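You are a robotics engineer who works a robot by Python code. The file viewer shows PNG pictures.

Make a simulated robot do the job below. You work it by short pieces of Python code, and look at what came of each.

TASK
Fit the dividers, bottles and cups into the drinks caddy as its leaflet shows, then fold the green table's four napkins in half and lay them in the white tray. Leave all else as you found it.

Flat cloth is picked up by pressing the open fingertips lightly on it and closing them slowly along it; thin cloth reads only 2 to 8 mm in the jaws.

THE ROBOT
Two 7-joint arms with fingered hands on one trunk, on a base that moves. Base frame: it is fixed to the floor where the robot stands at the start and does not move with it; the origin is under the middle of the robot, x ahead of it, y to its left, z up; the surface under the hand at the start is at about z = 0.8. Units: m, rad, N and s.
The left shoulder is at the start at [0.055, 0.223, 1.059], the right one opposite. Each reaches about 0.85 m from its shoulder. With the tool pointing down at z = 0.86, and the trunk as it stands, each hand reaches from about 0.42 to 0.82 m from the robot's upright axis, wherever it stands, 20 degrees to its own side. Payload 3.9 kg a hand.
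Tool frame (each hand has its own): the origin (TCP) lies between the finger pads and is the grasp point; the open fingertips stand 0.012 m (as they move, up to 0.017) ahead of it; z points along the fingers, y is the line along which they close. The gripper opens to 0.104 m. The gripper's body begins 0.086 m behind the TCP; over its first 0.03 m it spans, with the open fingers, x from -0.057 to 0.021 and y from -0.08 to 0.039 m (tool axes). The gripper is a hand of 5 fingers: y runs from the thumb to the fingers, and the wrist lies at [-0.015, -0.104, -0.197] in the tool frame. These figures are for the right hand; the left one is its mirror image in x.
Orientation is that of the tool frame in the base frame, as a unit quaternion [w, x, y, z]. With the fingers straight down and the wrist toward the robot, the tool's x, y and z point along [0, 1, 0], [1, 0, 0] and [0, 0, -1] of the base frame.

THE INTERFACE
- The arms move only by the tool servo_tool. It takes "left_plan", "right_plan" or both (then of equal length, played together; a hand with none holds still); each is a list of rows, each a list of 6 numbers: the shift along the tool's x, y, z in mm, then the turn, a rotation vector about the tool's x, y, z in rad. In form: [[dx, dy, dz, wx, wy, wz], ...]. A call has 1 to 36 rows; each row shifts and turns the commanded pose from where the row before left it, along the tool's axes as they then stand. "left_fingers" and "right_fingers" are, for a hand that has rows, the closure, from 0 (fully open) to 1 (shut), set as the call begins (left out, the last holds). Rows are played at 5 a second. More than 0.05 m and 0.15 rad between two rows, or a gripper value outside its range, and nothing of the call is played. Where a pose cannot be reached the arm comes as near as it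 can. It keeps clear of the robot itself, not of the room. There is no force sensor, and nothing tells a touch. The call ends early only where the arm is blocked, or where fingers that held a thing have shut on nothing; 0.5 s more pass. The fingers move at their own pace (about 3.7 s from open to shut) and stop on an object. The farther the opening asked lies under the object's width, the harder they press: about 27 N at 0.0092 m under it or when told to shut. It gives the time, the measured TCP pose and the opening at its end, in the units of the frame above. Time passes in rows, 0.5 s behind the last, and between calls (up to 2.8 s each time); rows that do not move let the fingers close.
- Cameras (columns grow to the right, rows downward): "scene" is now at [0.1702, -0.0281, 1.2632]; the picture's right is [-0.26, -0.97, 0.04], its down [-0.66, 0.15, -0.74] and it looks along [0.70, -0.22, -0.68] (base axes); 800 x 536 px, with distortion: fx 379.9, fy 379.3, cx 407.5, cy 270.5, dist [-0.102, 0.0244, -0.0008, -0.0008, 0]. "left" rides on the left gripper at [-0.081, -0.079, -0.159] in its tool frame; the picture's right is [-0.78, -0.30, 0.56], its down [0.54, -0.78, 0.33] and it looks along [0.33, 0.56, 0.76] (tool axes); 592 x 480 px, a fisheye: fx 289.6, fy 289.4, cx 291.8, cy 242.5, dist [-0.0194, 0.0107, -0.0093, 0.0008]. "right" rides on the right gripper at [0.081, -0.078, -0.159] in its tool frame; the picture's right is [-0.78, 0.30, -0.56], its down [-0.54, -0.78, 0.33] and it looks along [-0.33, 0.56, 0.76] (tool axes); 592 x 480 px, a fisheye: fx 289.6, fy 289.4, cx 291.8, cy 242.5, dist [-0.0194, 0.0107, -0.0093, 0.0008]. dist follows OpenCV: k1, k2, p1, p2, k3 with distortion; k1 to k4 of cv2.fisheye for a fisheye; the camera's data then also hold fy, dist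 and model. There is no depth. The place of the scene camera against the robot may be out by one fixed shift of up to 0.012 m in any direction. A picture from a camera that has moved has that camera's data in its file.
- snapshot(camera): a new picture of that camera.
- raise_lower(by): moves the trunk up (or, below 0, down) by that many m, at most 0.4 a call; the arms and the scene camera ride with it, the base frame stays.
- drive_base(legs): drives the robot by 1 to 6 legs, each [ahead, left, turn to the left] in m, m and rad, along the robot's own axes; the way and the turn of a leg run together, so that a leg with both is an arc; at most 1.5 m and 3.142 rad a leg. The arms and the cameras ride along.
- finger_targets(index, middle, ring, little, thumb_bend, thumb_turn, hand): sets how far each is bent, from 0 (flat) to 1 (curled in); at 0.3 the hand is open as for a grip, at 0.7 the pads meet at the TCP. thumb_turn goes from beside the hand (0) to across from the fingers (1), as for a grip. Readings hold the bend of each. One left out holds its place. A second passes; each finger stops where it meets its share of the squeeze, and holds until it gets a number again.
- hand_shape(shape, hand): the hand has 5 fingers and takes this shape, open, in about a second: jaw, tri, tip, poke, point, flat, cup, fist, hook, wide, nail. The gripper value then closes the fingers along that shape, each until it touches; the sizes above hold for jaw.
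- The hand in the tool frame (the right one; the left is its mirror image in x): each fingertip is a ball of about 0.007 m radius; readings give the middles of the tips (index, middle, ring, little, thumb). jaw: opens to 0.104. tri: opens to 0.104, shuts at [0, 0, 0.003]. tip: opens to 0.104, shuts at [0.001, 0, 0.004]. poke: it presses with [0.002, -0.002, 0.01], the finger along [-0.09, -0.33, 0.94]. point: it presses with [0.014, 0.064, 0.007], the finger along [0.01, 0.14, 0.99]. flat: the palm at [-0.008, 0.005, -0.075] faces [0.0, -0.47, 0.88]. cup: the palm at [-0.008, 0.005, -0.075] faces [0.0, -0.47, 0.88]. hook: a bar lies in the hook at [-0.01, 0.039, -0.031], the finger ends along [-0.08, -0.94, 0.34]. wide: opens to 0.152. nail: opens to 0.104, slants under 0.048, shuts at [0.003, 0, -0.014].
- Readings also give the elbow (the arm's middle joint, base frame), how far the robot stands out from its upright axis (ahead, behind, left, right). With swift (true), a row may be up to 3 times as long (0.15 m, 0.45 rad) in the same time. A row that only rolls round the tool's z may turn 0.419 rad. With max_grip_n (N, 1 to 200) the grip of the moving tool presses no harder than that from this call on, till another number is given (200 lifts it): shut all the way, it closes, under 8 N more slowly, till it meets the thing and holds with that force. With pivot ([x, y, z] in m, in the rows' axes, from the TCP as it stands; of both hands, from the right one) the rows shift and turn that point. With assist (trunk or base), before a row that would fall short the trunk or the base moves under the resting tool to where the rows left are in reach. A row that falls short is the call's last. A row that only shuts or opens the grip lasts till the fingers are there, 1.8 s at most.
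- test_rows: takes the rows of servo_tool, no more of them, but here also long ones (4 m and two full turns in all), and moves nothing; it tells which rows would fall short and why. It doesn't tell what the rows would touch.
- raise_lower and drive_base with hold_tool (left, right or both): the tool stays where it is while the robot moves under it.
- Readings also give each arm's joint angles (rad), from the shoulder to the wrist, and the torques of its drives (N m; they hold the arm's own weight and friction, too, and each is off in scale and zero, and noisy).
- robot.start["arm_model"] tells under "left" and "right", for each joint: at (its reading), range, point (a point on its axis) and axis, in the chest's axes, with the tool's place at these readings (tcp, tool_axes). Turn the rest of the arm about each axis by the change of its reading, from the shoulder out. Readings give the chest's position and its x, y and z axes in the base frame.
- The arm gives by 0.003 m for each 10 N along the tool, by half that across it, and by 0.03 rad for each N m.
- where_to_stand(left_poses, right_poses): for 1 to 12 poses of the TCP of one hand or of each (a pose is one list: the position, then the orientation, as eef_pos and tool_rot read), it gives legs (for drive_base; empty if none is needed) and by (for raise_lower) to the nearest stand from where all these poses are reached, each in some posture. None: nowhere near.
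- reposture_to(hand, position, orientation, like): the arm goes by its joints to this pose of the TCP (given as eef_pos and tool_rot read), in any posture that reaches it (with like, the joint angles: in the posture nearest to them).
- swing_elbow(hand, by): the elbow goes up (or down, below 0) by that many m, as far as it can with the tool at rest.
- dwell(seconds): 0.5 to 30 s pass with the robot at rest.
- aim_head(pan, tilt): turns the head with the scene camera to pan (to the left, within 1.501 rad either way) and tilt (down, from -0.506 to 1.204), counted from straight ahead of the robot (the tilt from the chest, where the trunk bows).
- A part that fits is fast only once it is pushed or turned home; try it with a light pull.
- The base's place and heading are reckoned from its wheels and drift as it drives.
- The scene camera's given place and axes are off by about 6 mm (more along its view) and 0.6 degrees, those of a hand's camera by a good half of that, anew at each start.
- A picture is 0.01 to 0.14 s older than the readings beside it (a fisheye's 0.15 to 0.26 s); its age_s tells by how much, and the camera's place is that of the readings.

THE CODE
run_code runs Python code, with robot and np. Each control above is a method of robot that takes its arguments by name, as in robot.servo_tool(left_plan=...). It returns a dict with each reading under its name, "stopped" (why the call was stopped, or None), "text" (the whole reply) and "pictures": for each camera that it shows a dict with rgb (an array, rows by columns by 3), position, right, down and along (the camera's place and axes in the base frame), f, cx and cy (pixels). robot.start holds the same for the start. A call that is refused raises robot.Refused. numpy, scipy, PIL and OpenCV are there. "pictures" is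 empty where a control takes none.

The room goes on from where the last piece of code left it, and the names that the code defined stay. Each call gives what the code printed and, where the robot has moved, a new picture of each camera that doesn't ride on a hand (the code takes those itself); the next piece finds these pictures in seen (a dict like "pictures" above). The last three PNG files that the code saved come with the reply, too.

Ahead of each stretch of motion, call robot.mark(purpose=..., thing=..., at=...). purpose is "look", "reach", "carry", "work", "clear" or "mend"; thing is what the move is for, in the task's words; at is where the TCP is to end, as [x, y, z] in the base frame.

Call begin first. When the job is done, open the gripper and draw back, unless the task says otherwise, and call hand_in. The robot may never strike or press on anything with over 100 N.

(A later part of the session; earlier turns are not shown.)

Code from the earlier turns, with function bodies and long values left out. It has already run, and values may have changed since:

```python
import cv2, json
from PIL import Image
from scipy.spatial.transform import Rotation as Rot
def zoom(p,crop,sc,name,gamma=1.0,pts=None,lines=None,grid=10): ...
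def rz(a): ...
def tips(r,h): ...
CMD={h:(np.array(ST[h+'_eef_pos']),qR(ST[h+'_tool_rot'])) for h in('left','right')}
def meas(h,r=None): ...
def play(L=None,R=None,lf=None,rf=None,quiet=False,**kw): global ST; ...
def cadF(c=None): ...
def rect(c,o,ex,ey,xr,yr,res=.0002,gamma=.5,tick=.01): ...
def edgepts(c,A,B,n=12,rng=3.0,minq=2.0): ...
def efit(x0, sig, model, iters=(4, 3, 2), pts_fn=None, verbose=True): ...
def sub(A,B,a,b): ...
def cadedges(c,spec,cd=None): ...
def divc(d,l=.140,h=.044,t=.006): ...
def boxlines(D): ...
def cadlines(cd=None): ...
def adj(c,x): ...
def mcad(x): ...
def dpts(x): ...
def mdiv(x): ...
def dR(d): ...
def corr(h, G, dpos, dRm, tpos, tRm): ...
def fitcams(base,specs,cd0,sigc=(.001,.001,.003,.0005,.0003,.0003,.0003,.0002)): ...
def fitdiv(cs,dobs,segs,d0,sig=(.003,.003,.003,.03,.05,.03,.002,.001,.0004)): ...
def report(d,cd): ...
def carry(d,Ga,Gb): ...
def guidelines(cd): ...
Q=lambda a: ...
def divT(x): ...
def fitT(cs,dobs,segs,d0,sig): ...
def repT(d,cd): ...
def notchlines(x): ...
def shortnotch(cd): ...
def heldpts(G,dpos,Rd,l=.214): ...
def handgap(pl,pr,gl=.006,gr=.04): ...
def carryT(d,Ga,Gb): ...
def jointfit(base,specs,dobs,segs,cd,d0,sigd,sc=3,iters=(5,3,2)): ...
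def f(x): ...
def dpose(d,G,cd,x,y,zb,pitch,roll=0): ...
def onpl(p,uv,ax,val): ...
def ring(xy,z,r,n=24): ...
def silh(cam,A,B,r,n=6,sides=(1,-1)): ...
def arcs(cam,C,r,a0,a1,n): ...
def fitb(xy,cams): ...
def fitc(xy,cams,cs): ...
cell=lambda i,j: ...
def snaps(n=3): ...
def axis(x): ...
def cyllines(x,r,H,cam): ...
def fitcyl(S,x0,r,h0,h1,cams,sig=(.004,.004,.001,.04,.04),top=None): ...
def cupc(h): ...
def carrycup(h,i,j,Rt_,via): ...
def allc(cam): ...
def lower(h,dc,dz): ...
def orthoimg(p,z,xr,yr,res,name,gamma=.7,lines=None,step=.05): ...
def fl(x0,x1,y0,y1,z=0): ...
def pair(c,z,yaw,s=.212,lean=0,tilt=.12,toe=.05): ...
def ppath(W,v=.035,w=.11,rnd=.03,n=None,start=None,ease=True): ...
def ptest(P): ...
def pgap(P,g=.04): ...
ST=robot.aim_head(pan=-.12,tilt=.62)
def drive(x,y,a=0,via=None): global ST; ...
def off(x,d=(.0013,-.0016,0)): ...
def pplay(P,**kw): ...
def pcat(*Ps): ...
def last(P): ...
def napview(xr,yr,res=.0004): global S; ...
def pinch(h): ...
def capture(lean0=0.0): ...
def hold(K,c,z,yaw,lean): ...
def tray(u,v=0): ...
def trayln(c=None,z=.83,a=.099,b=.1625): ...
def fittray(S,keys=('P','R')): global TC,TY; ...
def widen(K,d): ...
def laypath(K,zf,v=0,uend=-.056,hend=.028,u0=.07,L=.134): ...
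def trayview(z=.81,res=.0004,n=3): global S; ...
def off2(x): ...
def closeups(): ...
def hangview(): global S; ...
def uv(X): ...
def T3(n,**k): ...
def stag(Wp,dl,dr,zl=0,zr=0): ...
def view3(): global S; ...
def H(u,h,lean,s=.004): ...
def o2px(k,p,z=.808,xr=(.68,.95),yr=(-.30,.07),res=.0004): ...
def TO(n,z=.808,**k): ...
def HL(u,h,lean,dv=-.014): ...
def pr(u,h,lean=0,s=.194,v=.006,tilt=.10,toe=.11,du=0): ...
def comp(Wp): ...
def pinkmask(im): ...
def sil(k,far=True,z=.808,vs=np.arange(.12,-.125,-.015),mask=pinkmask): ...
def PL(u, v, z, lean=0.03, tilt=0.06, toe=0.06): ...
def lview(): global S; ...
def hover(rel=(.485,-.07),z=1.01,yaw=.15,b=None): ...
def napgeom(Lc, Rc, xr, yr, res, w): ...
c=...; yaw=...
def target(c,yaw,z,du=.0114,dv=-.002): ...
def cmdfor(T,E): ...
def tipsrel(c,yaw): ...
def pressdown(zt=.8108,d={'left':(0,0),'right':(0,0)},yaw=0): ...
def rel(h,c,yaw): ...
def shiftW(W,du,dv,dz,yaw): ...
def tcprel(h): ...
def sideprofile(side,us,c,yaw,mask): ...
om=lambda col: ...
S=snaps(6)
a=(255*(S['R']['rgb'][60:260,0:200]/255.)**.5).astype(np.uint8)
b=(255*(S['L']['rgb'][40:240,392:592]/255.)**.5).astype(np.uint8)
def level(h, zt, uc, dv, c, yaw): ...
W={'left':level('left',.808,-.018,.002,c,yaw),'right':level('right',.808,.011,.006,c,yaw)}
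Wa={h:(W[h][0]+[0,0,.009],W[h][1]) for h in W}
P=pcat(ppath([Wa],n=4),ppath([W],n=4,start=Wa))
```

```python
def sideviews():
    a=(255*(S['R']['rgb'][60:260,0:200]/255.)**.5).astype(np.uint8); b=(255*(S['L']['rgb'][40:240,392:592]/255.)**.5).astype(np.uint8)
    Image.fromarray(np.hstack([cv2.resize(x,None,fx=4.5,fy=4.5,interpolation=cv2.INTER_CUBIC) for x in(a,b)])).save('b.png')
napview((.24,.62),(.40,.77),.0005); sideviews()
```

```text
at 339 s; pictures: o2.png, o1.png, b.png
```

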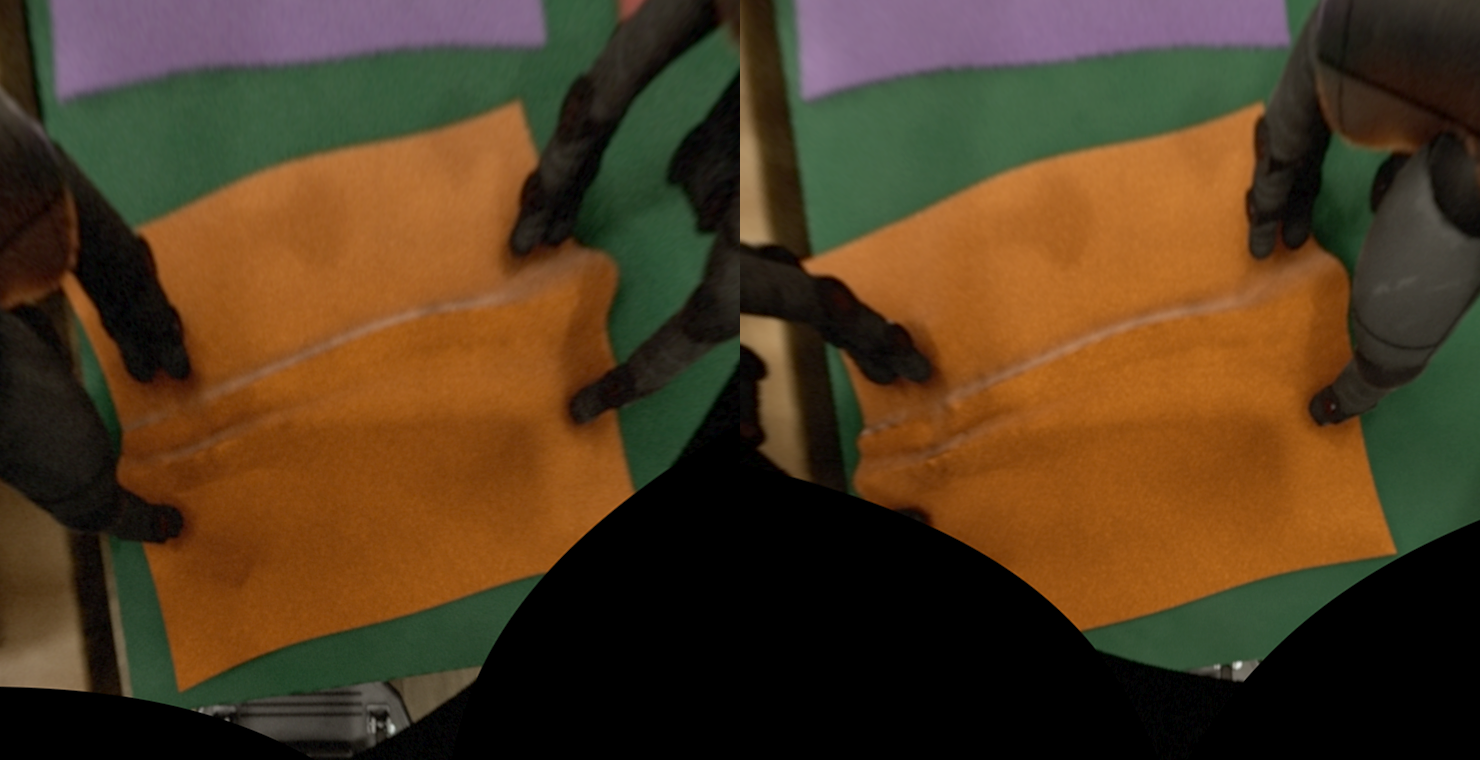

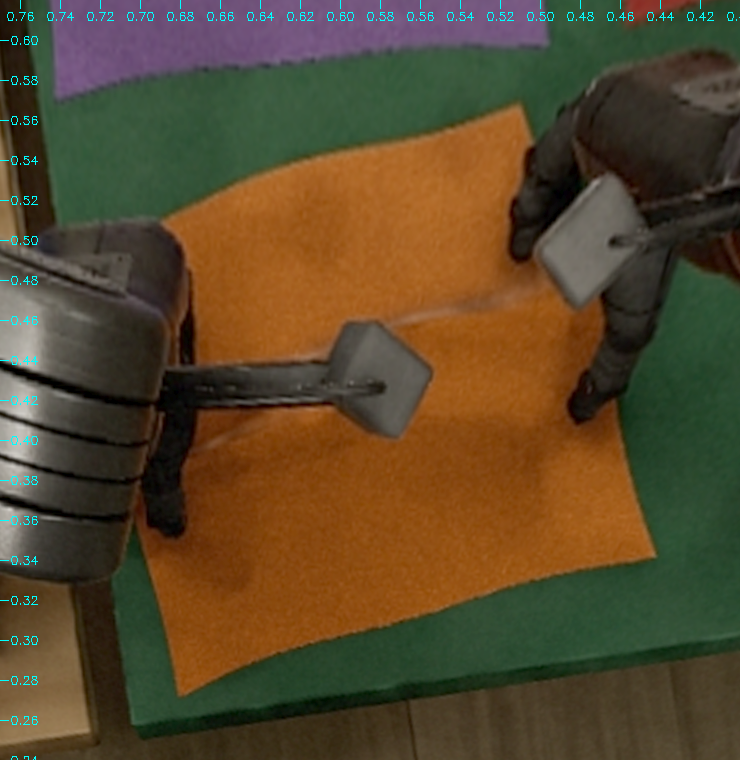

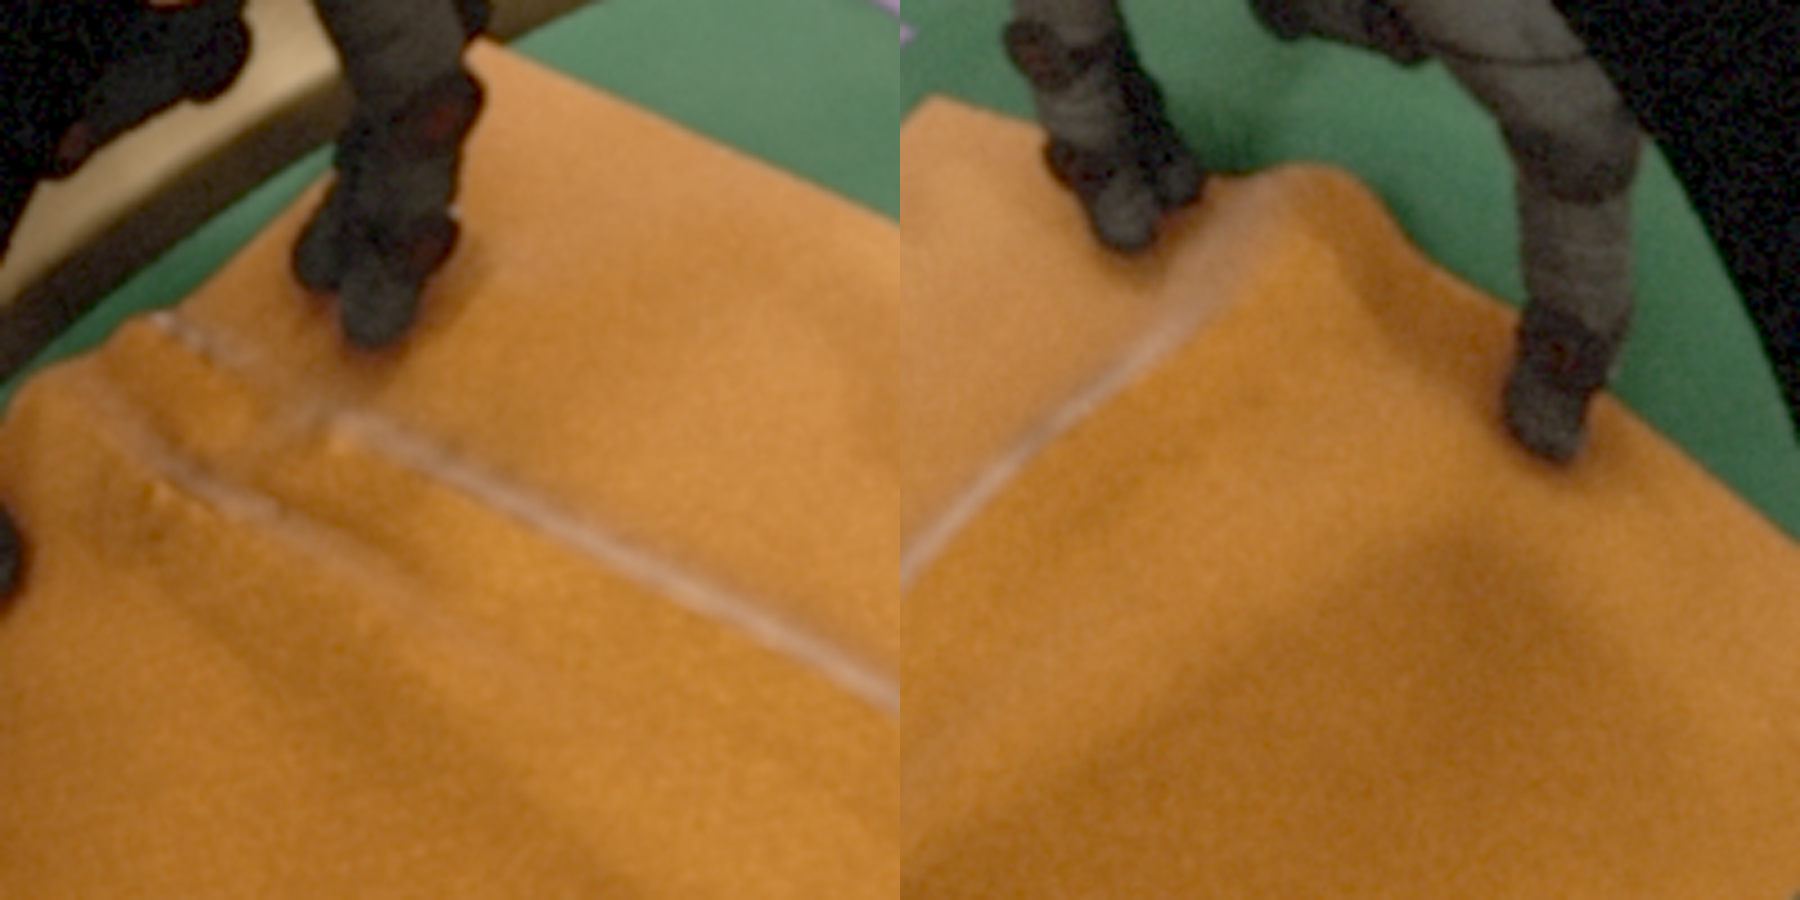

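```python
robot.mark(purpose='work',thing='orange napkin',at=meas('right')[0].tolist())
try:
    play(L=[CMD['left']]*3,R=[CMD['right']]*3,lf=1.,rf=1.,max_grip_n=7)
except RuntimeError as e: print('stop',e)
tipsrel(c,yaw); print({k:ST[k] for k in ST if 'fingertips' in k or 'gap' in k})
```

```text
left pos [0.3976 0.6871 0.8122] err mm [ 0.5 -0.1  0.4] rot err [ 0.    -0.003  0.001] gap 0.0032 elbow [0.323, 0.998, 1.088] 
   q [1.841, 0.438, -1.871, 2.215, 0.843, -1.47, 1.95] tq [14.07, -0.44, 3.39, 1.4, -0.27, -0.23, -0.25]
right pos [0.4581 0.4922 0.8119] err mm [0.1 0.3 0.4] rot err [-0.002 -0.005  0.002] gap 0.015 elbow [0.245, 0.215, 1.176] 
   q [-0.864, 2.391, 0.7, 2.133, 0.866, -0.674, 1.506] tq [12.64, 2.92, 5.2, -1.43, -0.59, -0.06, 0.04]
left [array([-0.019 ,  0.0963,  0.81  ]), array([-0.0138,  0.1124,  0.8094]), array([-0.0327,  0.1058,  0.8094])]
right [array([ 0.0234, -0.0886,  0.8087]), array([ 0.0241, -0.1052,  0.8102]), array([ 0.0033, -0.0986,  0.8108])]
{'left_finger_gap': 0.0032, 'left_fingertips': [[-0.0076, -0.0013, 0.0026], [0.009, 0.002, 0.0024], [0.0235, -0.006, -0.0644], [0.0358, -0.0079, -0.0684], [0.0003, -0.016, 0.0025]], 'right_finger_gap': 0.015, 'right_fingertips': [[0.0081, 0.0122, 0.0038], [-0.0084, 0.0111, 0.0014], [-0.0249, -0.0047, -0.0646], [-0.0372, -0.0063, -0.071], [0.0005, -0.0088, 0.001]]}
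at 342 s; pictures: scene
```

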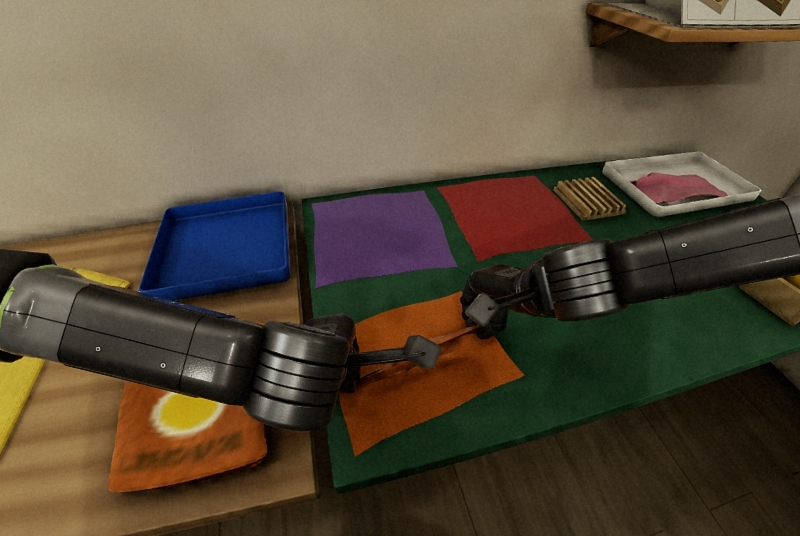

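```python
napview((.24,.62),(.40,.77),.0005); sideviews()
```

```text
at 342 s; pictures: o2.png, o1.png, b.png
```

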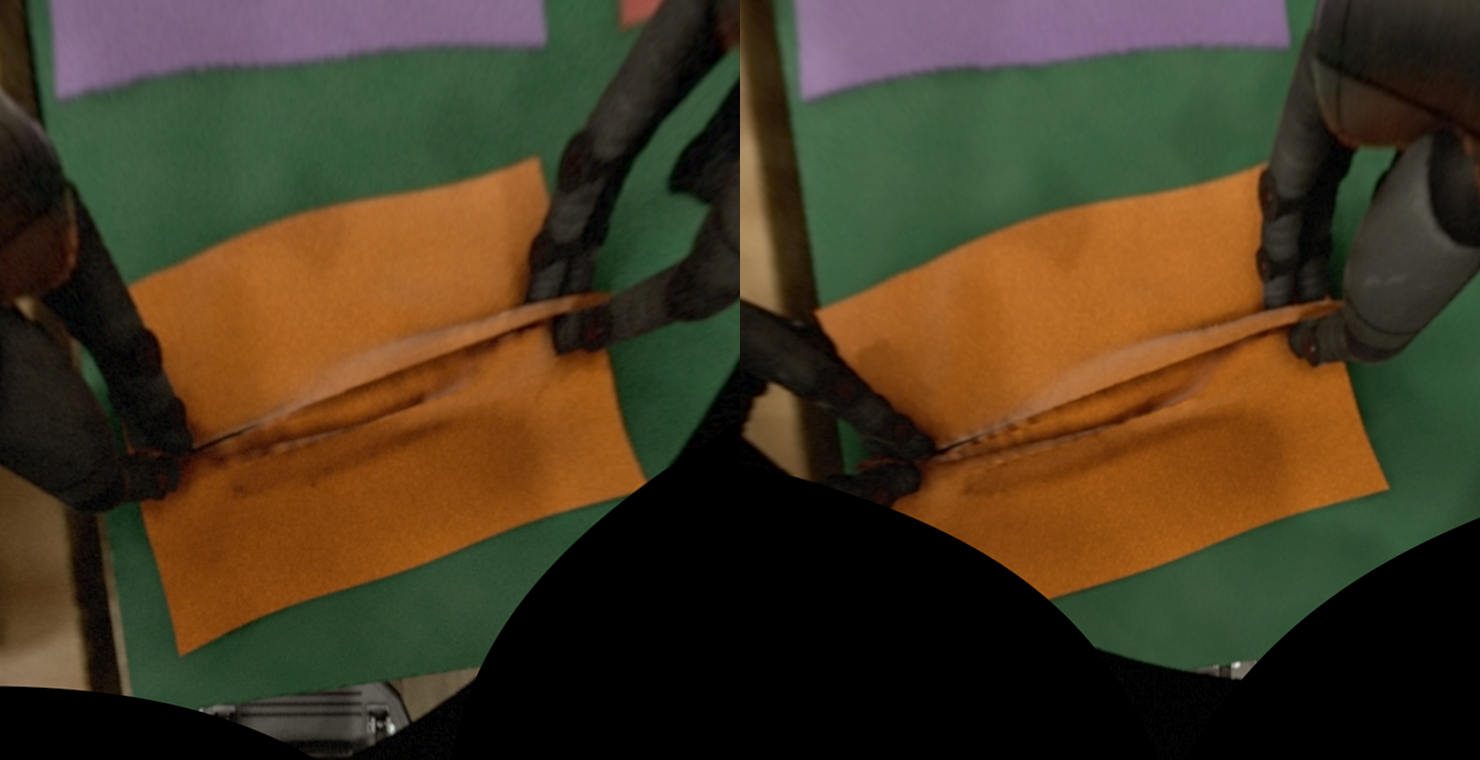

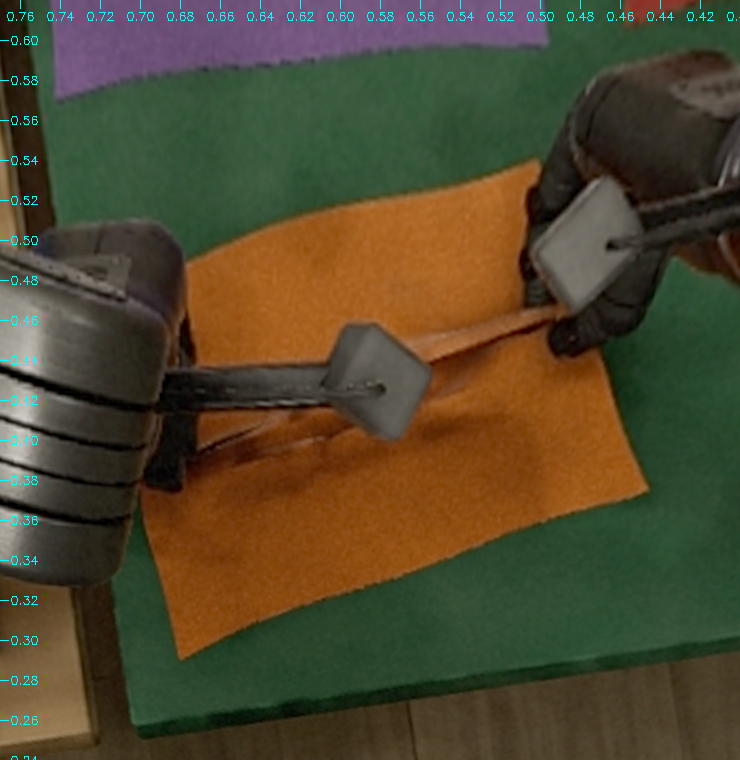

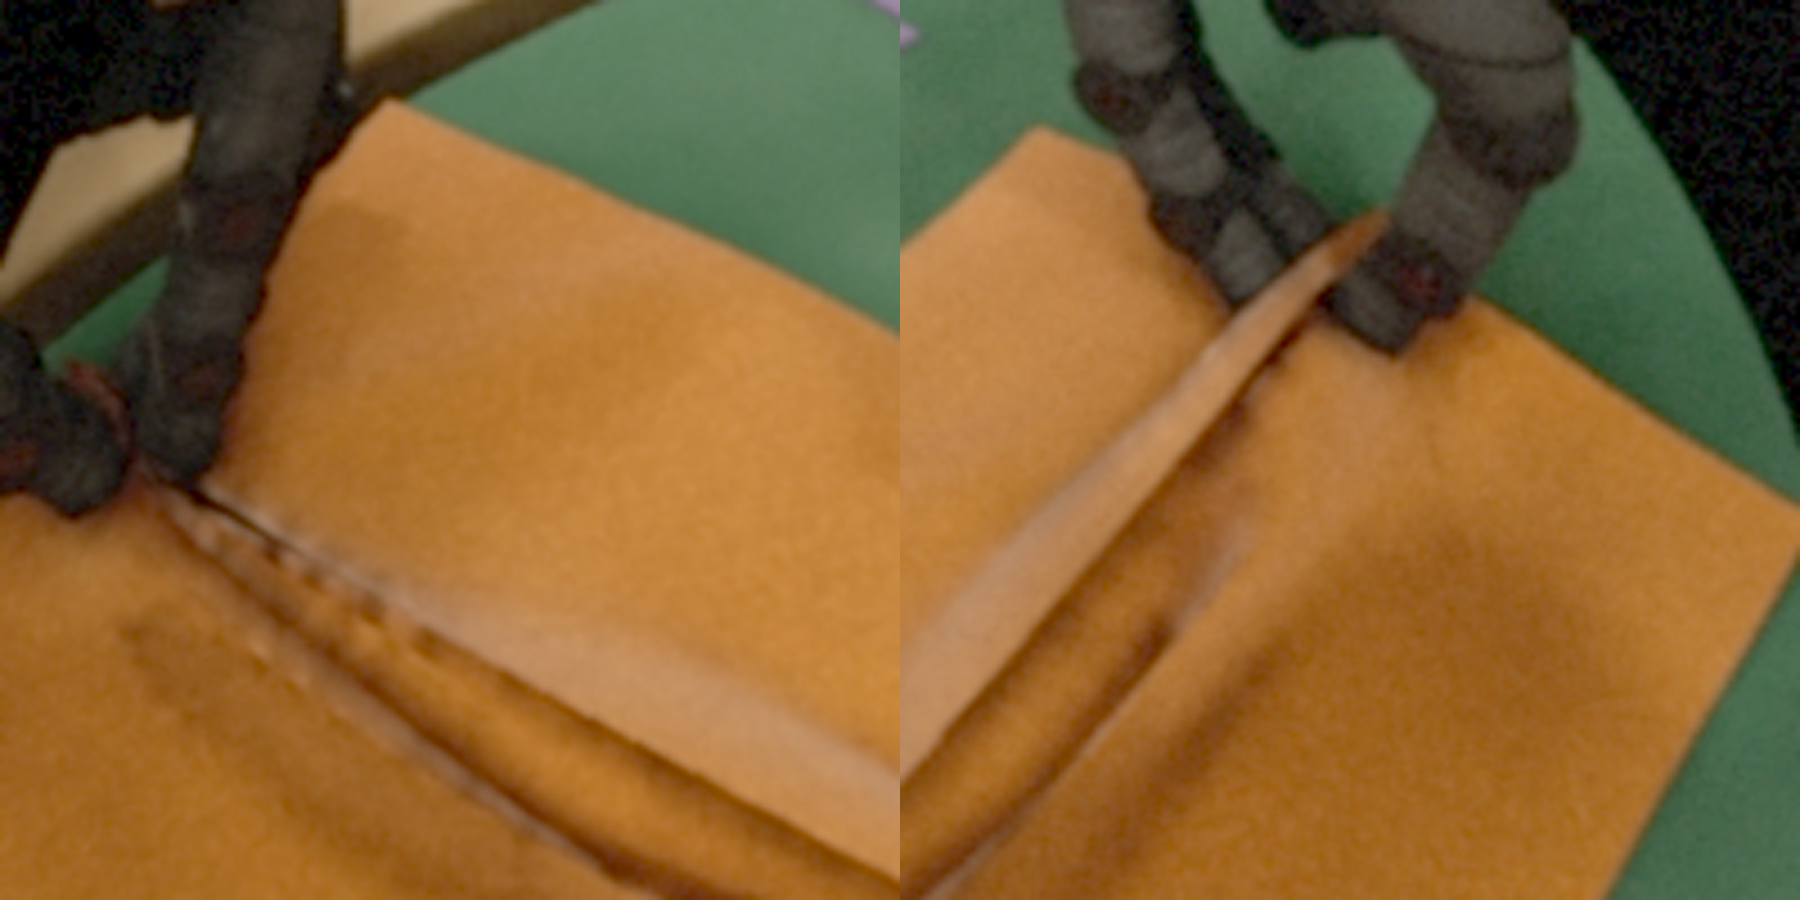

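```python
try:
    play(L=[CMD['left']]*1,R=[CMD['right']]*1,lf=1.,rf=1.,max_grip_n=20)
except RuntimeError as e: print('stop',e)
tipsrel(c,yaw); print({k:ST[k] for k in ST if 'fingertips' in k or 'gap' in k})
S=snaps(2); sideviews(); closeups()
```

```text
left pos [0.3973 0.6867 0.8129] err mm [ 0.2 -0.5  1.1] rot err [-0.003 -0.003 -0.   ] gap 0.0 elbow [0.323, 0.998, 1.088] 
   q [1.841, 0.438, -1.869, 2.215, 0.845, -1.468, 1.95] tq [13.26, 0.25, 2.89, 1.19, -0.4, -0.18, -0.23]
right pos [0.458  0.4924 0.8122] err mm [-0.   0.5  0.7] rot err [-0.002 -0.005  0.002] gap 0.0103 elbow [0.245, 0.215, 1.176] 
   q [-0.864, 2.391, 0.7, 2.133, 0.867, -0.672, 1.506] tq [12.97, 3.05, 4.6, -1.59, -0.37, -0.2, -0.05]
left [array([-0.0182,  0.0958,  0.8105]), array([-0.0189,  0.1124,  0.8106]), array([-0.0307,  0.1025,  0.811 ])]
right [array([ 0.0211, -0.0881,  0.8101]), array([ 0.0221, -0.1065,  0.8098]), array([ 0.0058, -0.0982,  0.8124])]
{'left_finger_gap': 0.0, 'left_fingertips': [[-0.0076, -0.0002, 0.0028], [0.0088, -0.0027, 0.0018], [0.025, -0.004, -0.0651], [0.0364, -0.0064, -0.0699], [-0.0024, -0.0133, 0.0018]], 'right_finger_gap': 0.0103, 'right_fingertips': [[0.0087, 0.0101, 0.0027], [-0.0097, 0.009, 0.002], [-0.0262, -0.0049, -0.0649], [-0.037, -0.0067, -0.0703], [0.0005, -0.0062, -0.0003]]}
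at 343 s; pictures: scene, b.png, a.png
```

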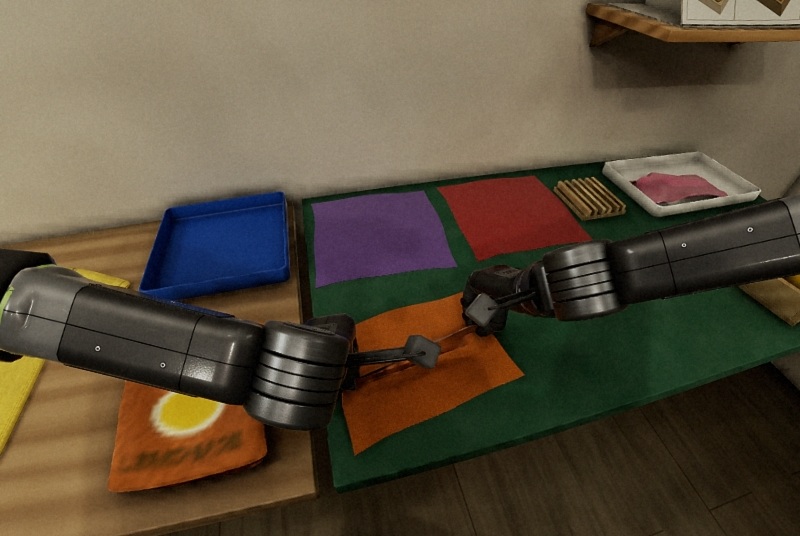

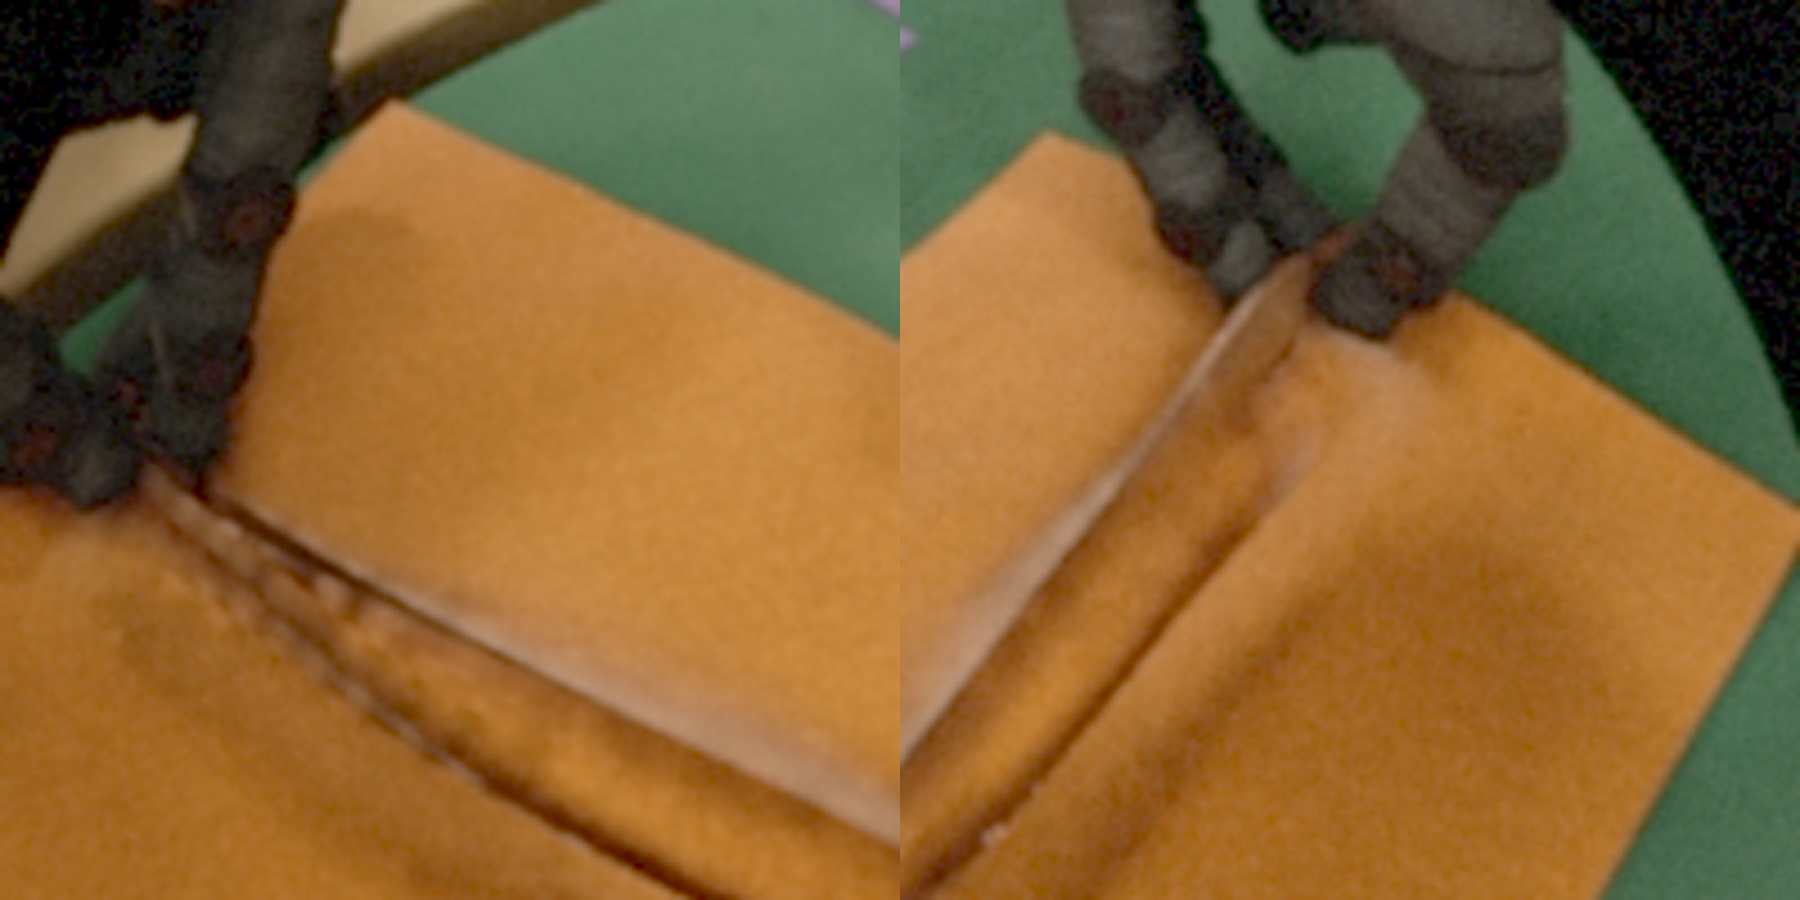

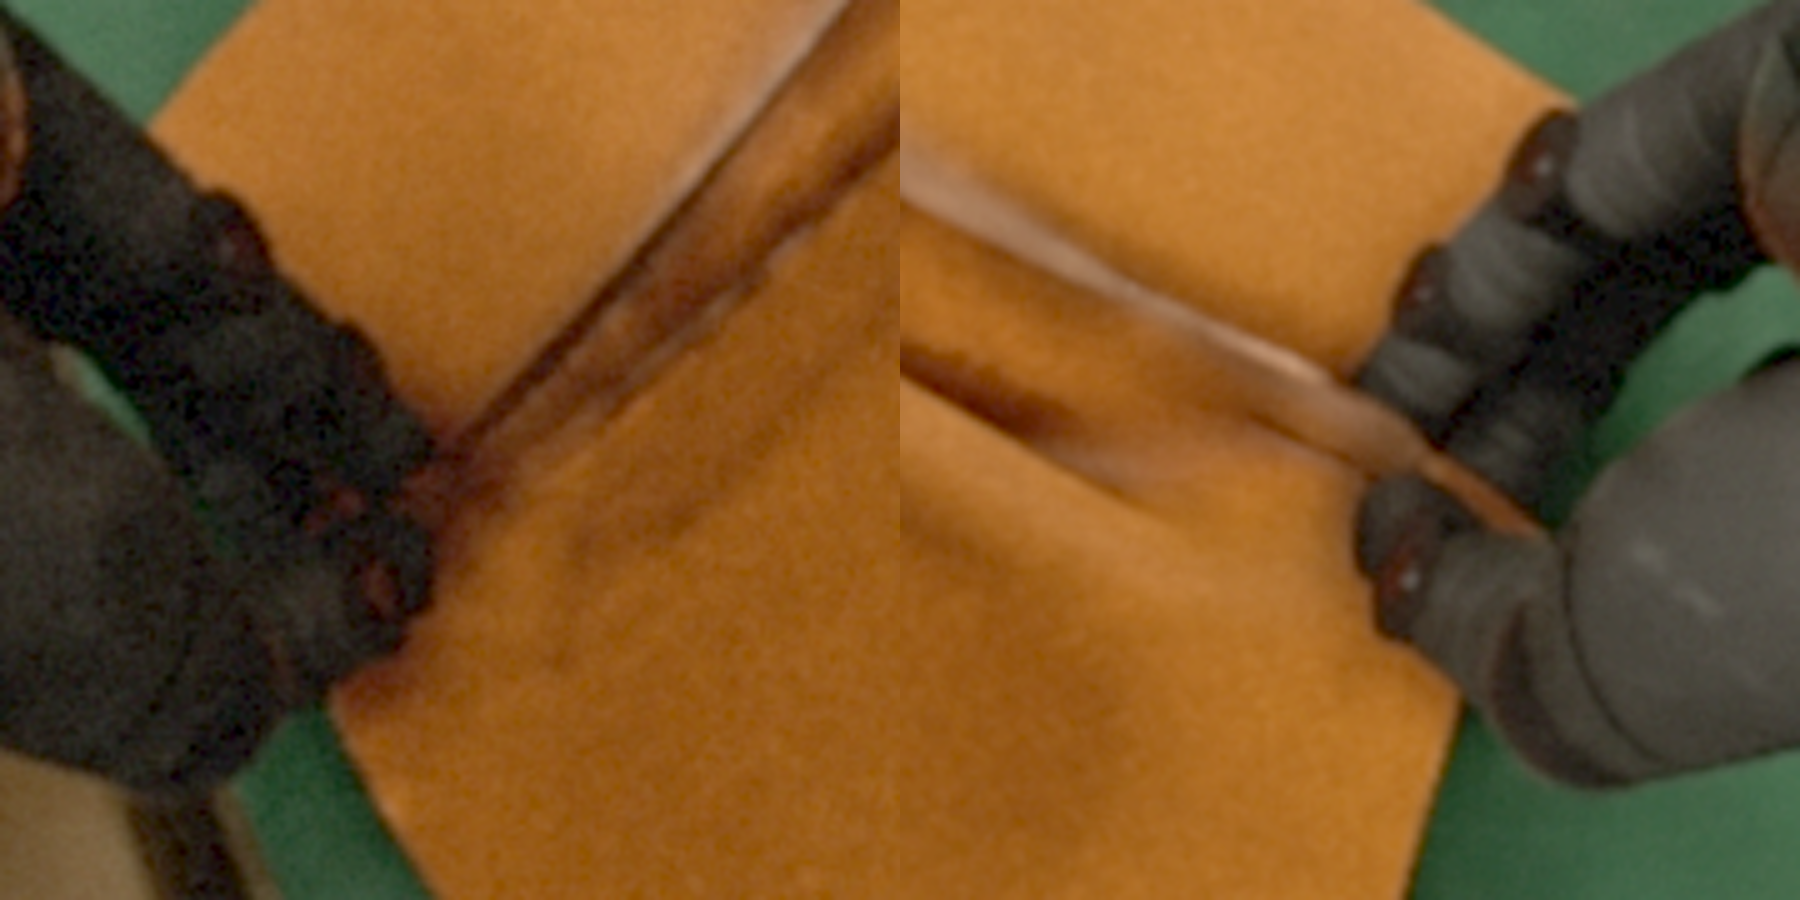

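```python
robot.mark(purpose='work',thing='orange napkin',at=(meas('right')[0]+[0,0,.03]).tolist())
W={h:shiftW(CMD[h],(.004 if h=='left' else -.004),0,.03,yaw) for h in CMD}
try:
    pplay(ppath([W],v=.008))
except RuntimeError as e: print('stop',e)
tipsrel(c,yaw); print({k:ST[k] for k in ST if 'fingertips' in k or 'gap' in k})
```

```text
left pos [0.401  0.6879 0.8415] err mm [-0.   0.1 -0.3] rot err [ 0.    -0.003 -0.   ] gap 0.0 elbow [0.319, 1.002, 1.108] 
   q [1.908, 0.454, -1.827, 2.218, 0.934, -1.471, 1.911] tq [15.64, 0.87, 4.28, 0.39, -0.64, -0.53, -0.24]
right pos [0.4538 0.4913 0.8416] err mm [-0.3  0.   0.1] rot err [-0.002 -0.005  0.002] gap 0.0061 elbow [0.231, 0.214, 1.197] 
   q [-0.759, 2.386, 0.684, 2.161, 0.986, -0.67, 1.442] tq [13.42, 2.58, 5.26, -1.96, -0.52, 0.0, -0.03]
left [array([-0.0146,  0.0948,  0.8387]), array([-0.0147,  0.1122,  0.8393]), array([-0.0268,  0.1031,  0.8396])]
right [array([ 0.0174, -0.0887,  0.8386]), array([ 0.0167, -0.1072,  0.8374]), array([ 0.0019, -0.0994,  0.8409])]
{'left_finger_gap': 0.0, 'left_fingertips': [[-0.0092, -0.0002, 0.0032], [0.008, -0.0023, 0.0018], [0.025, -0.004, -0.0651], [0.0364, -0.0064, -0.0699], [-0.0024, -0.0133, 0.0018]], 'right_finger_gap': 0.0061, 'right_fingertips': [[0.0084, 0.0107, 0.0036], [-0.01, 0.0079, 0.0038], [-0.025, -0.0044, -0.0658], [-0.0368, -0.0056, -0.0711], [-0.0004, -0.0059, 0.0006]]}
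at 345 s; pictures: scene
```

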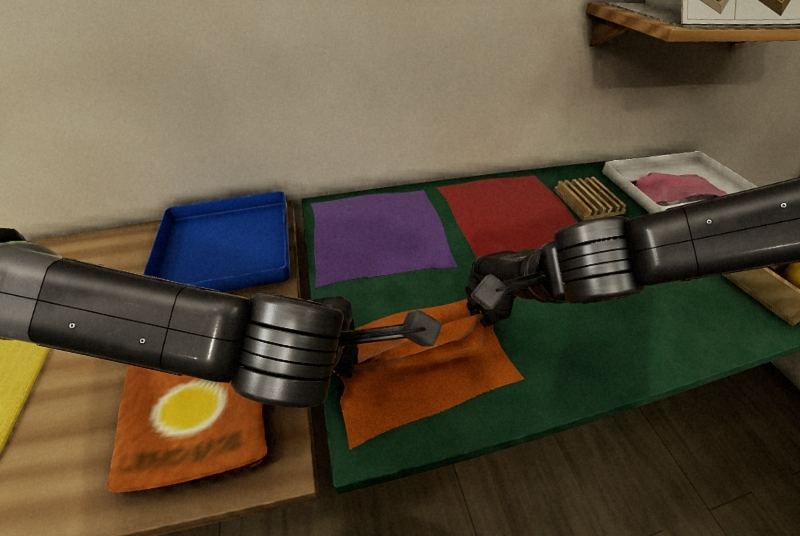

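```python
napview((.24,.62),(.40,.77),.0005); sideviews()
```

```text
at 345 s; pictures: o2.png, o1.png, b.png
```

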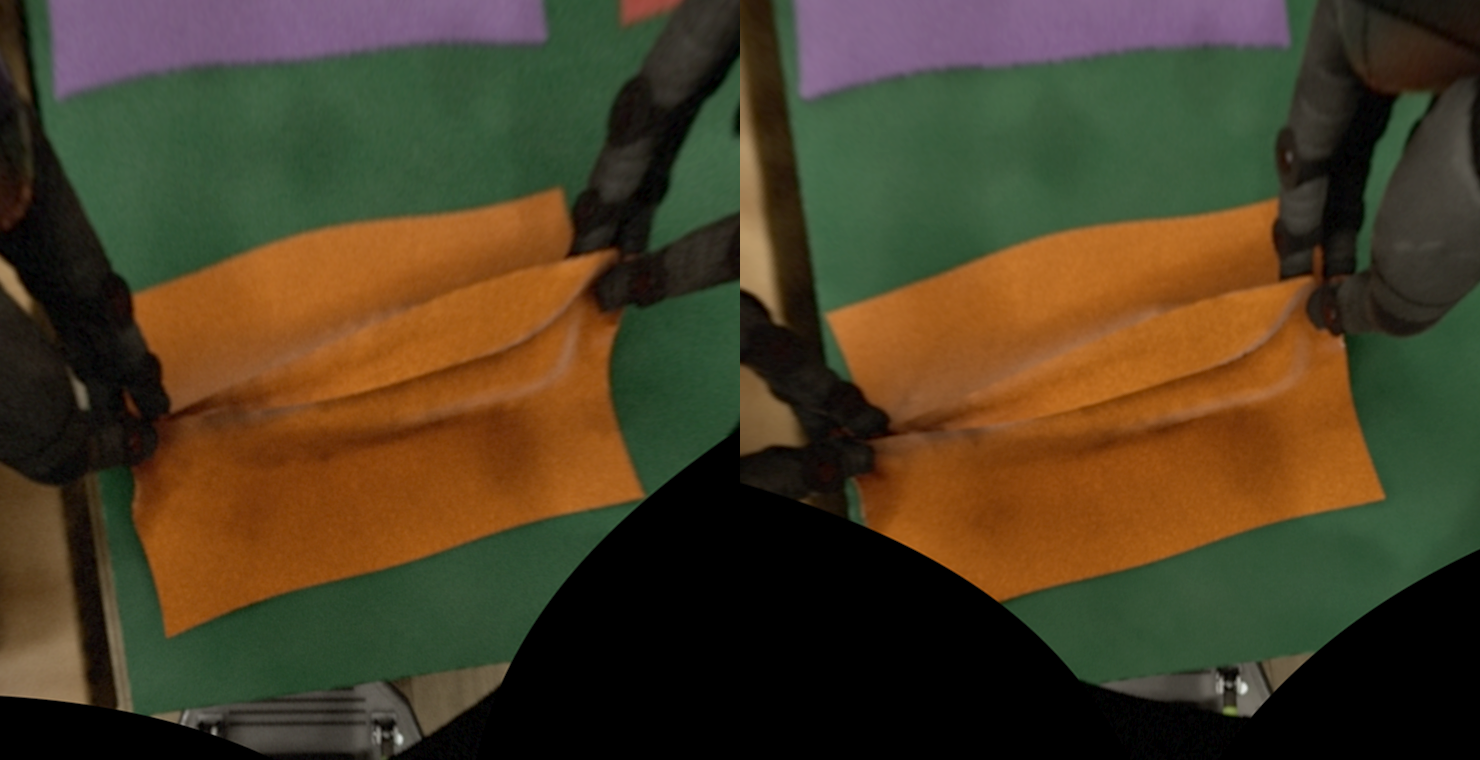

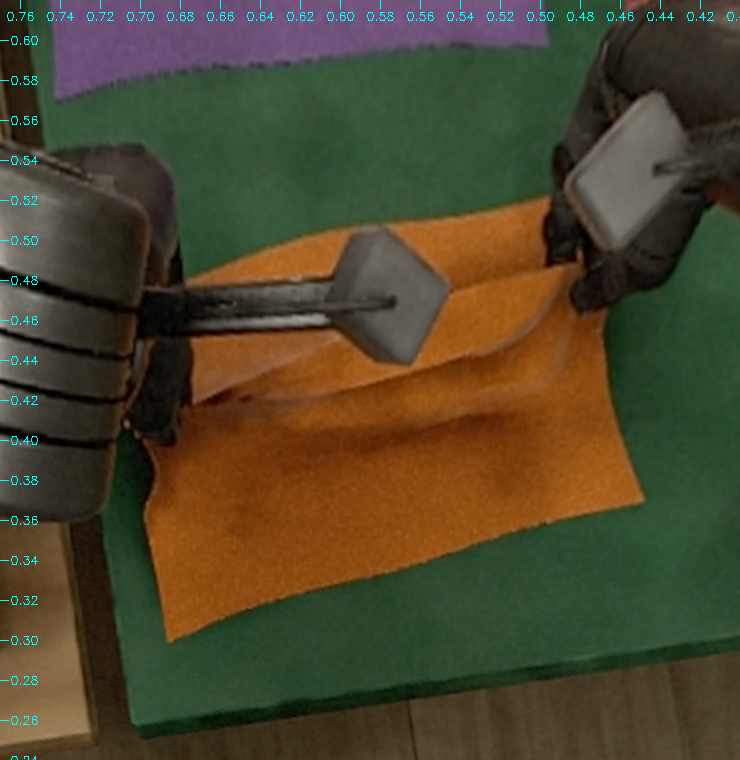

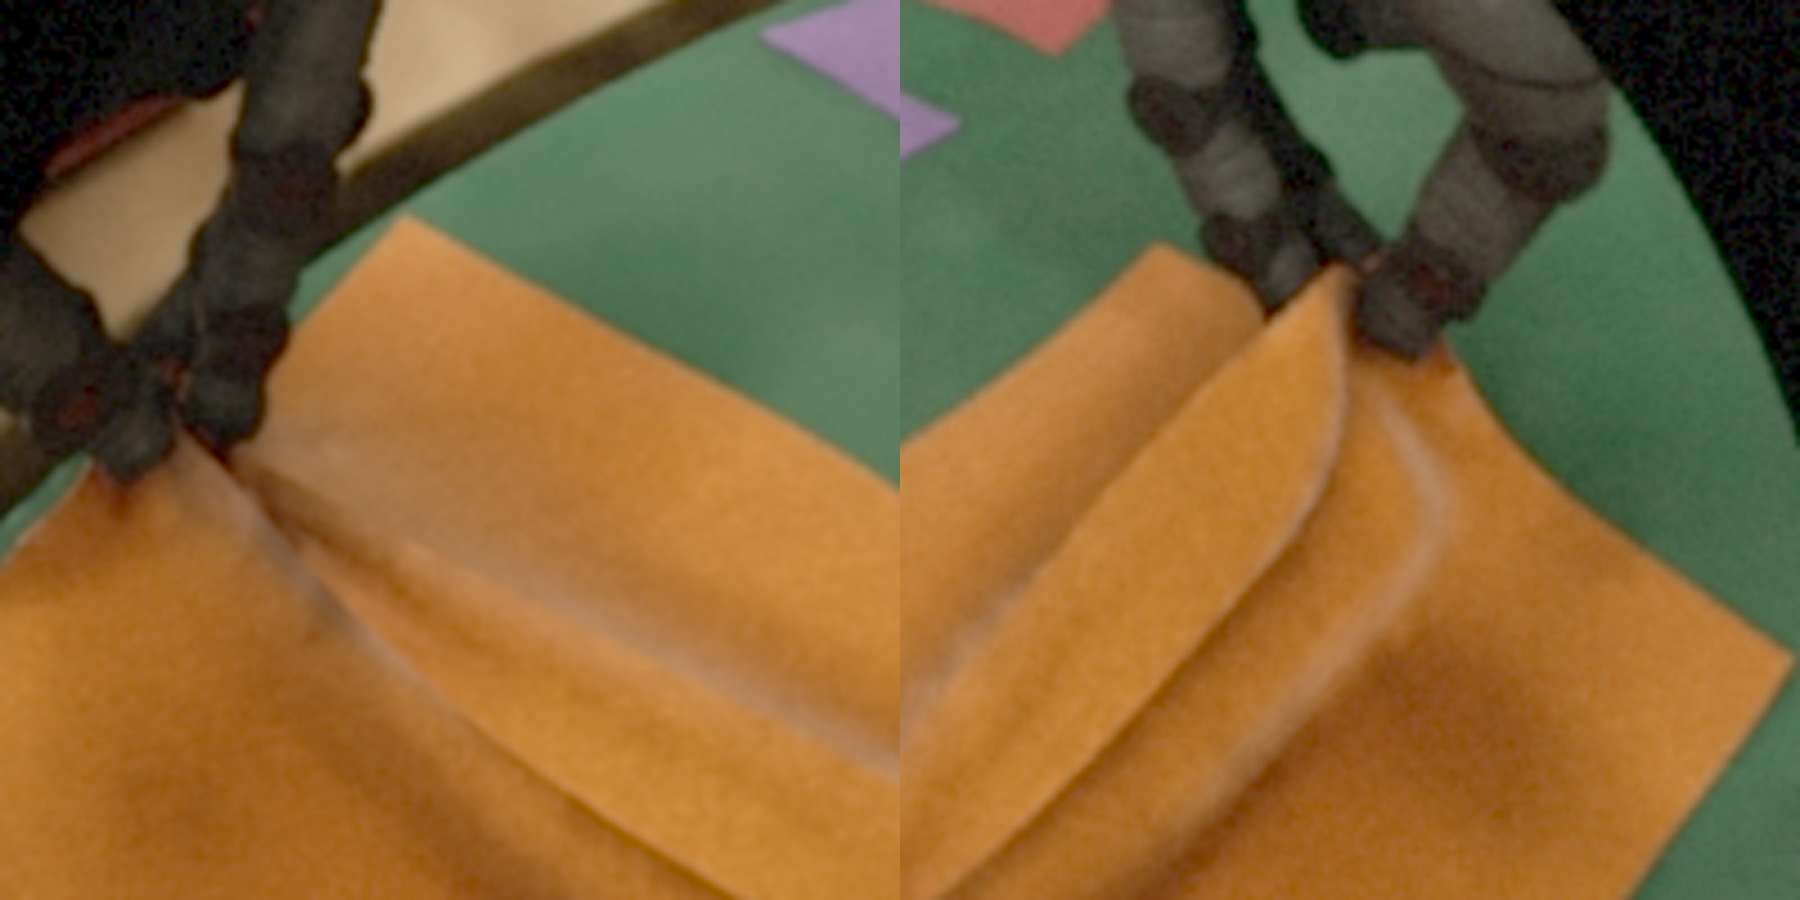

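```python
S=snaps(6)
zoom(S['L'],(260,60,592,440),3,'L.png',.55,grid=20)
zoom(S['R'],(0,60,332,440),3,'R.png',.55,grid=20)
closeups()
```

```text
at 345 s; pictures: L.png, R.png, a.png
```

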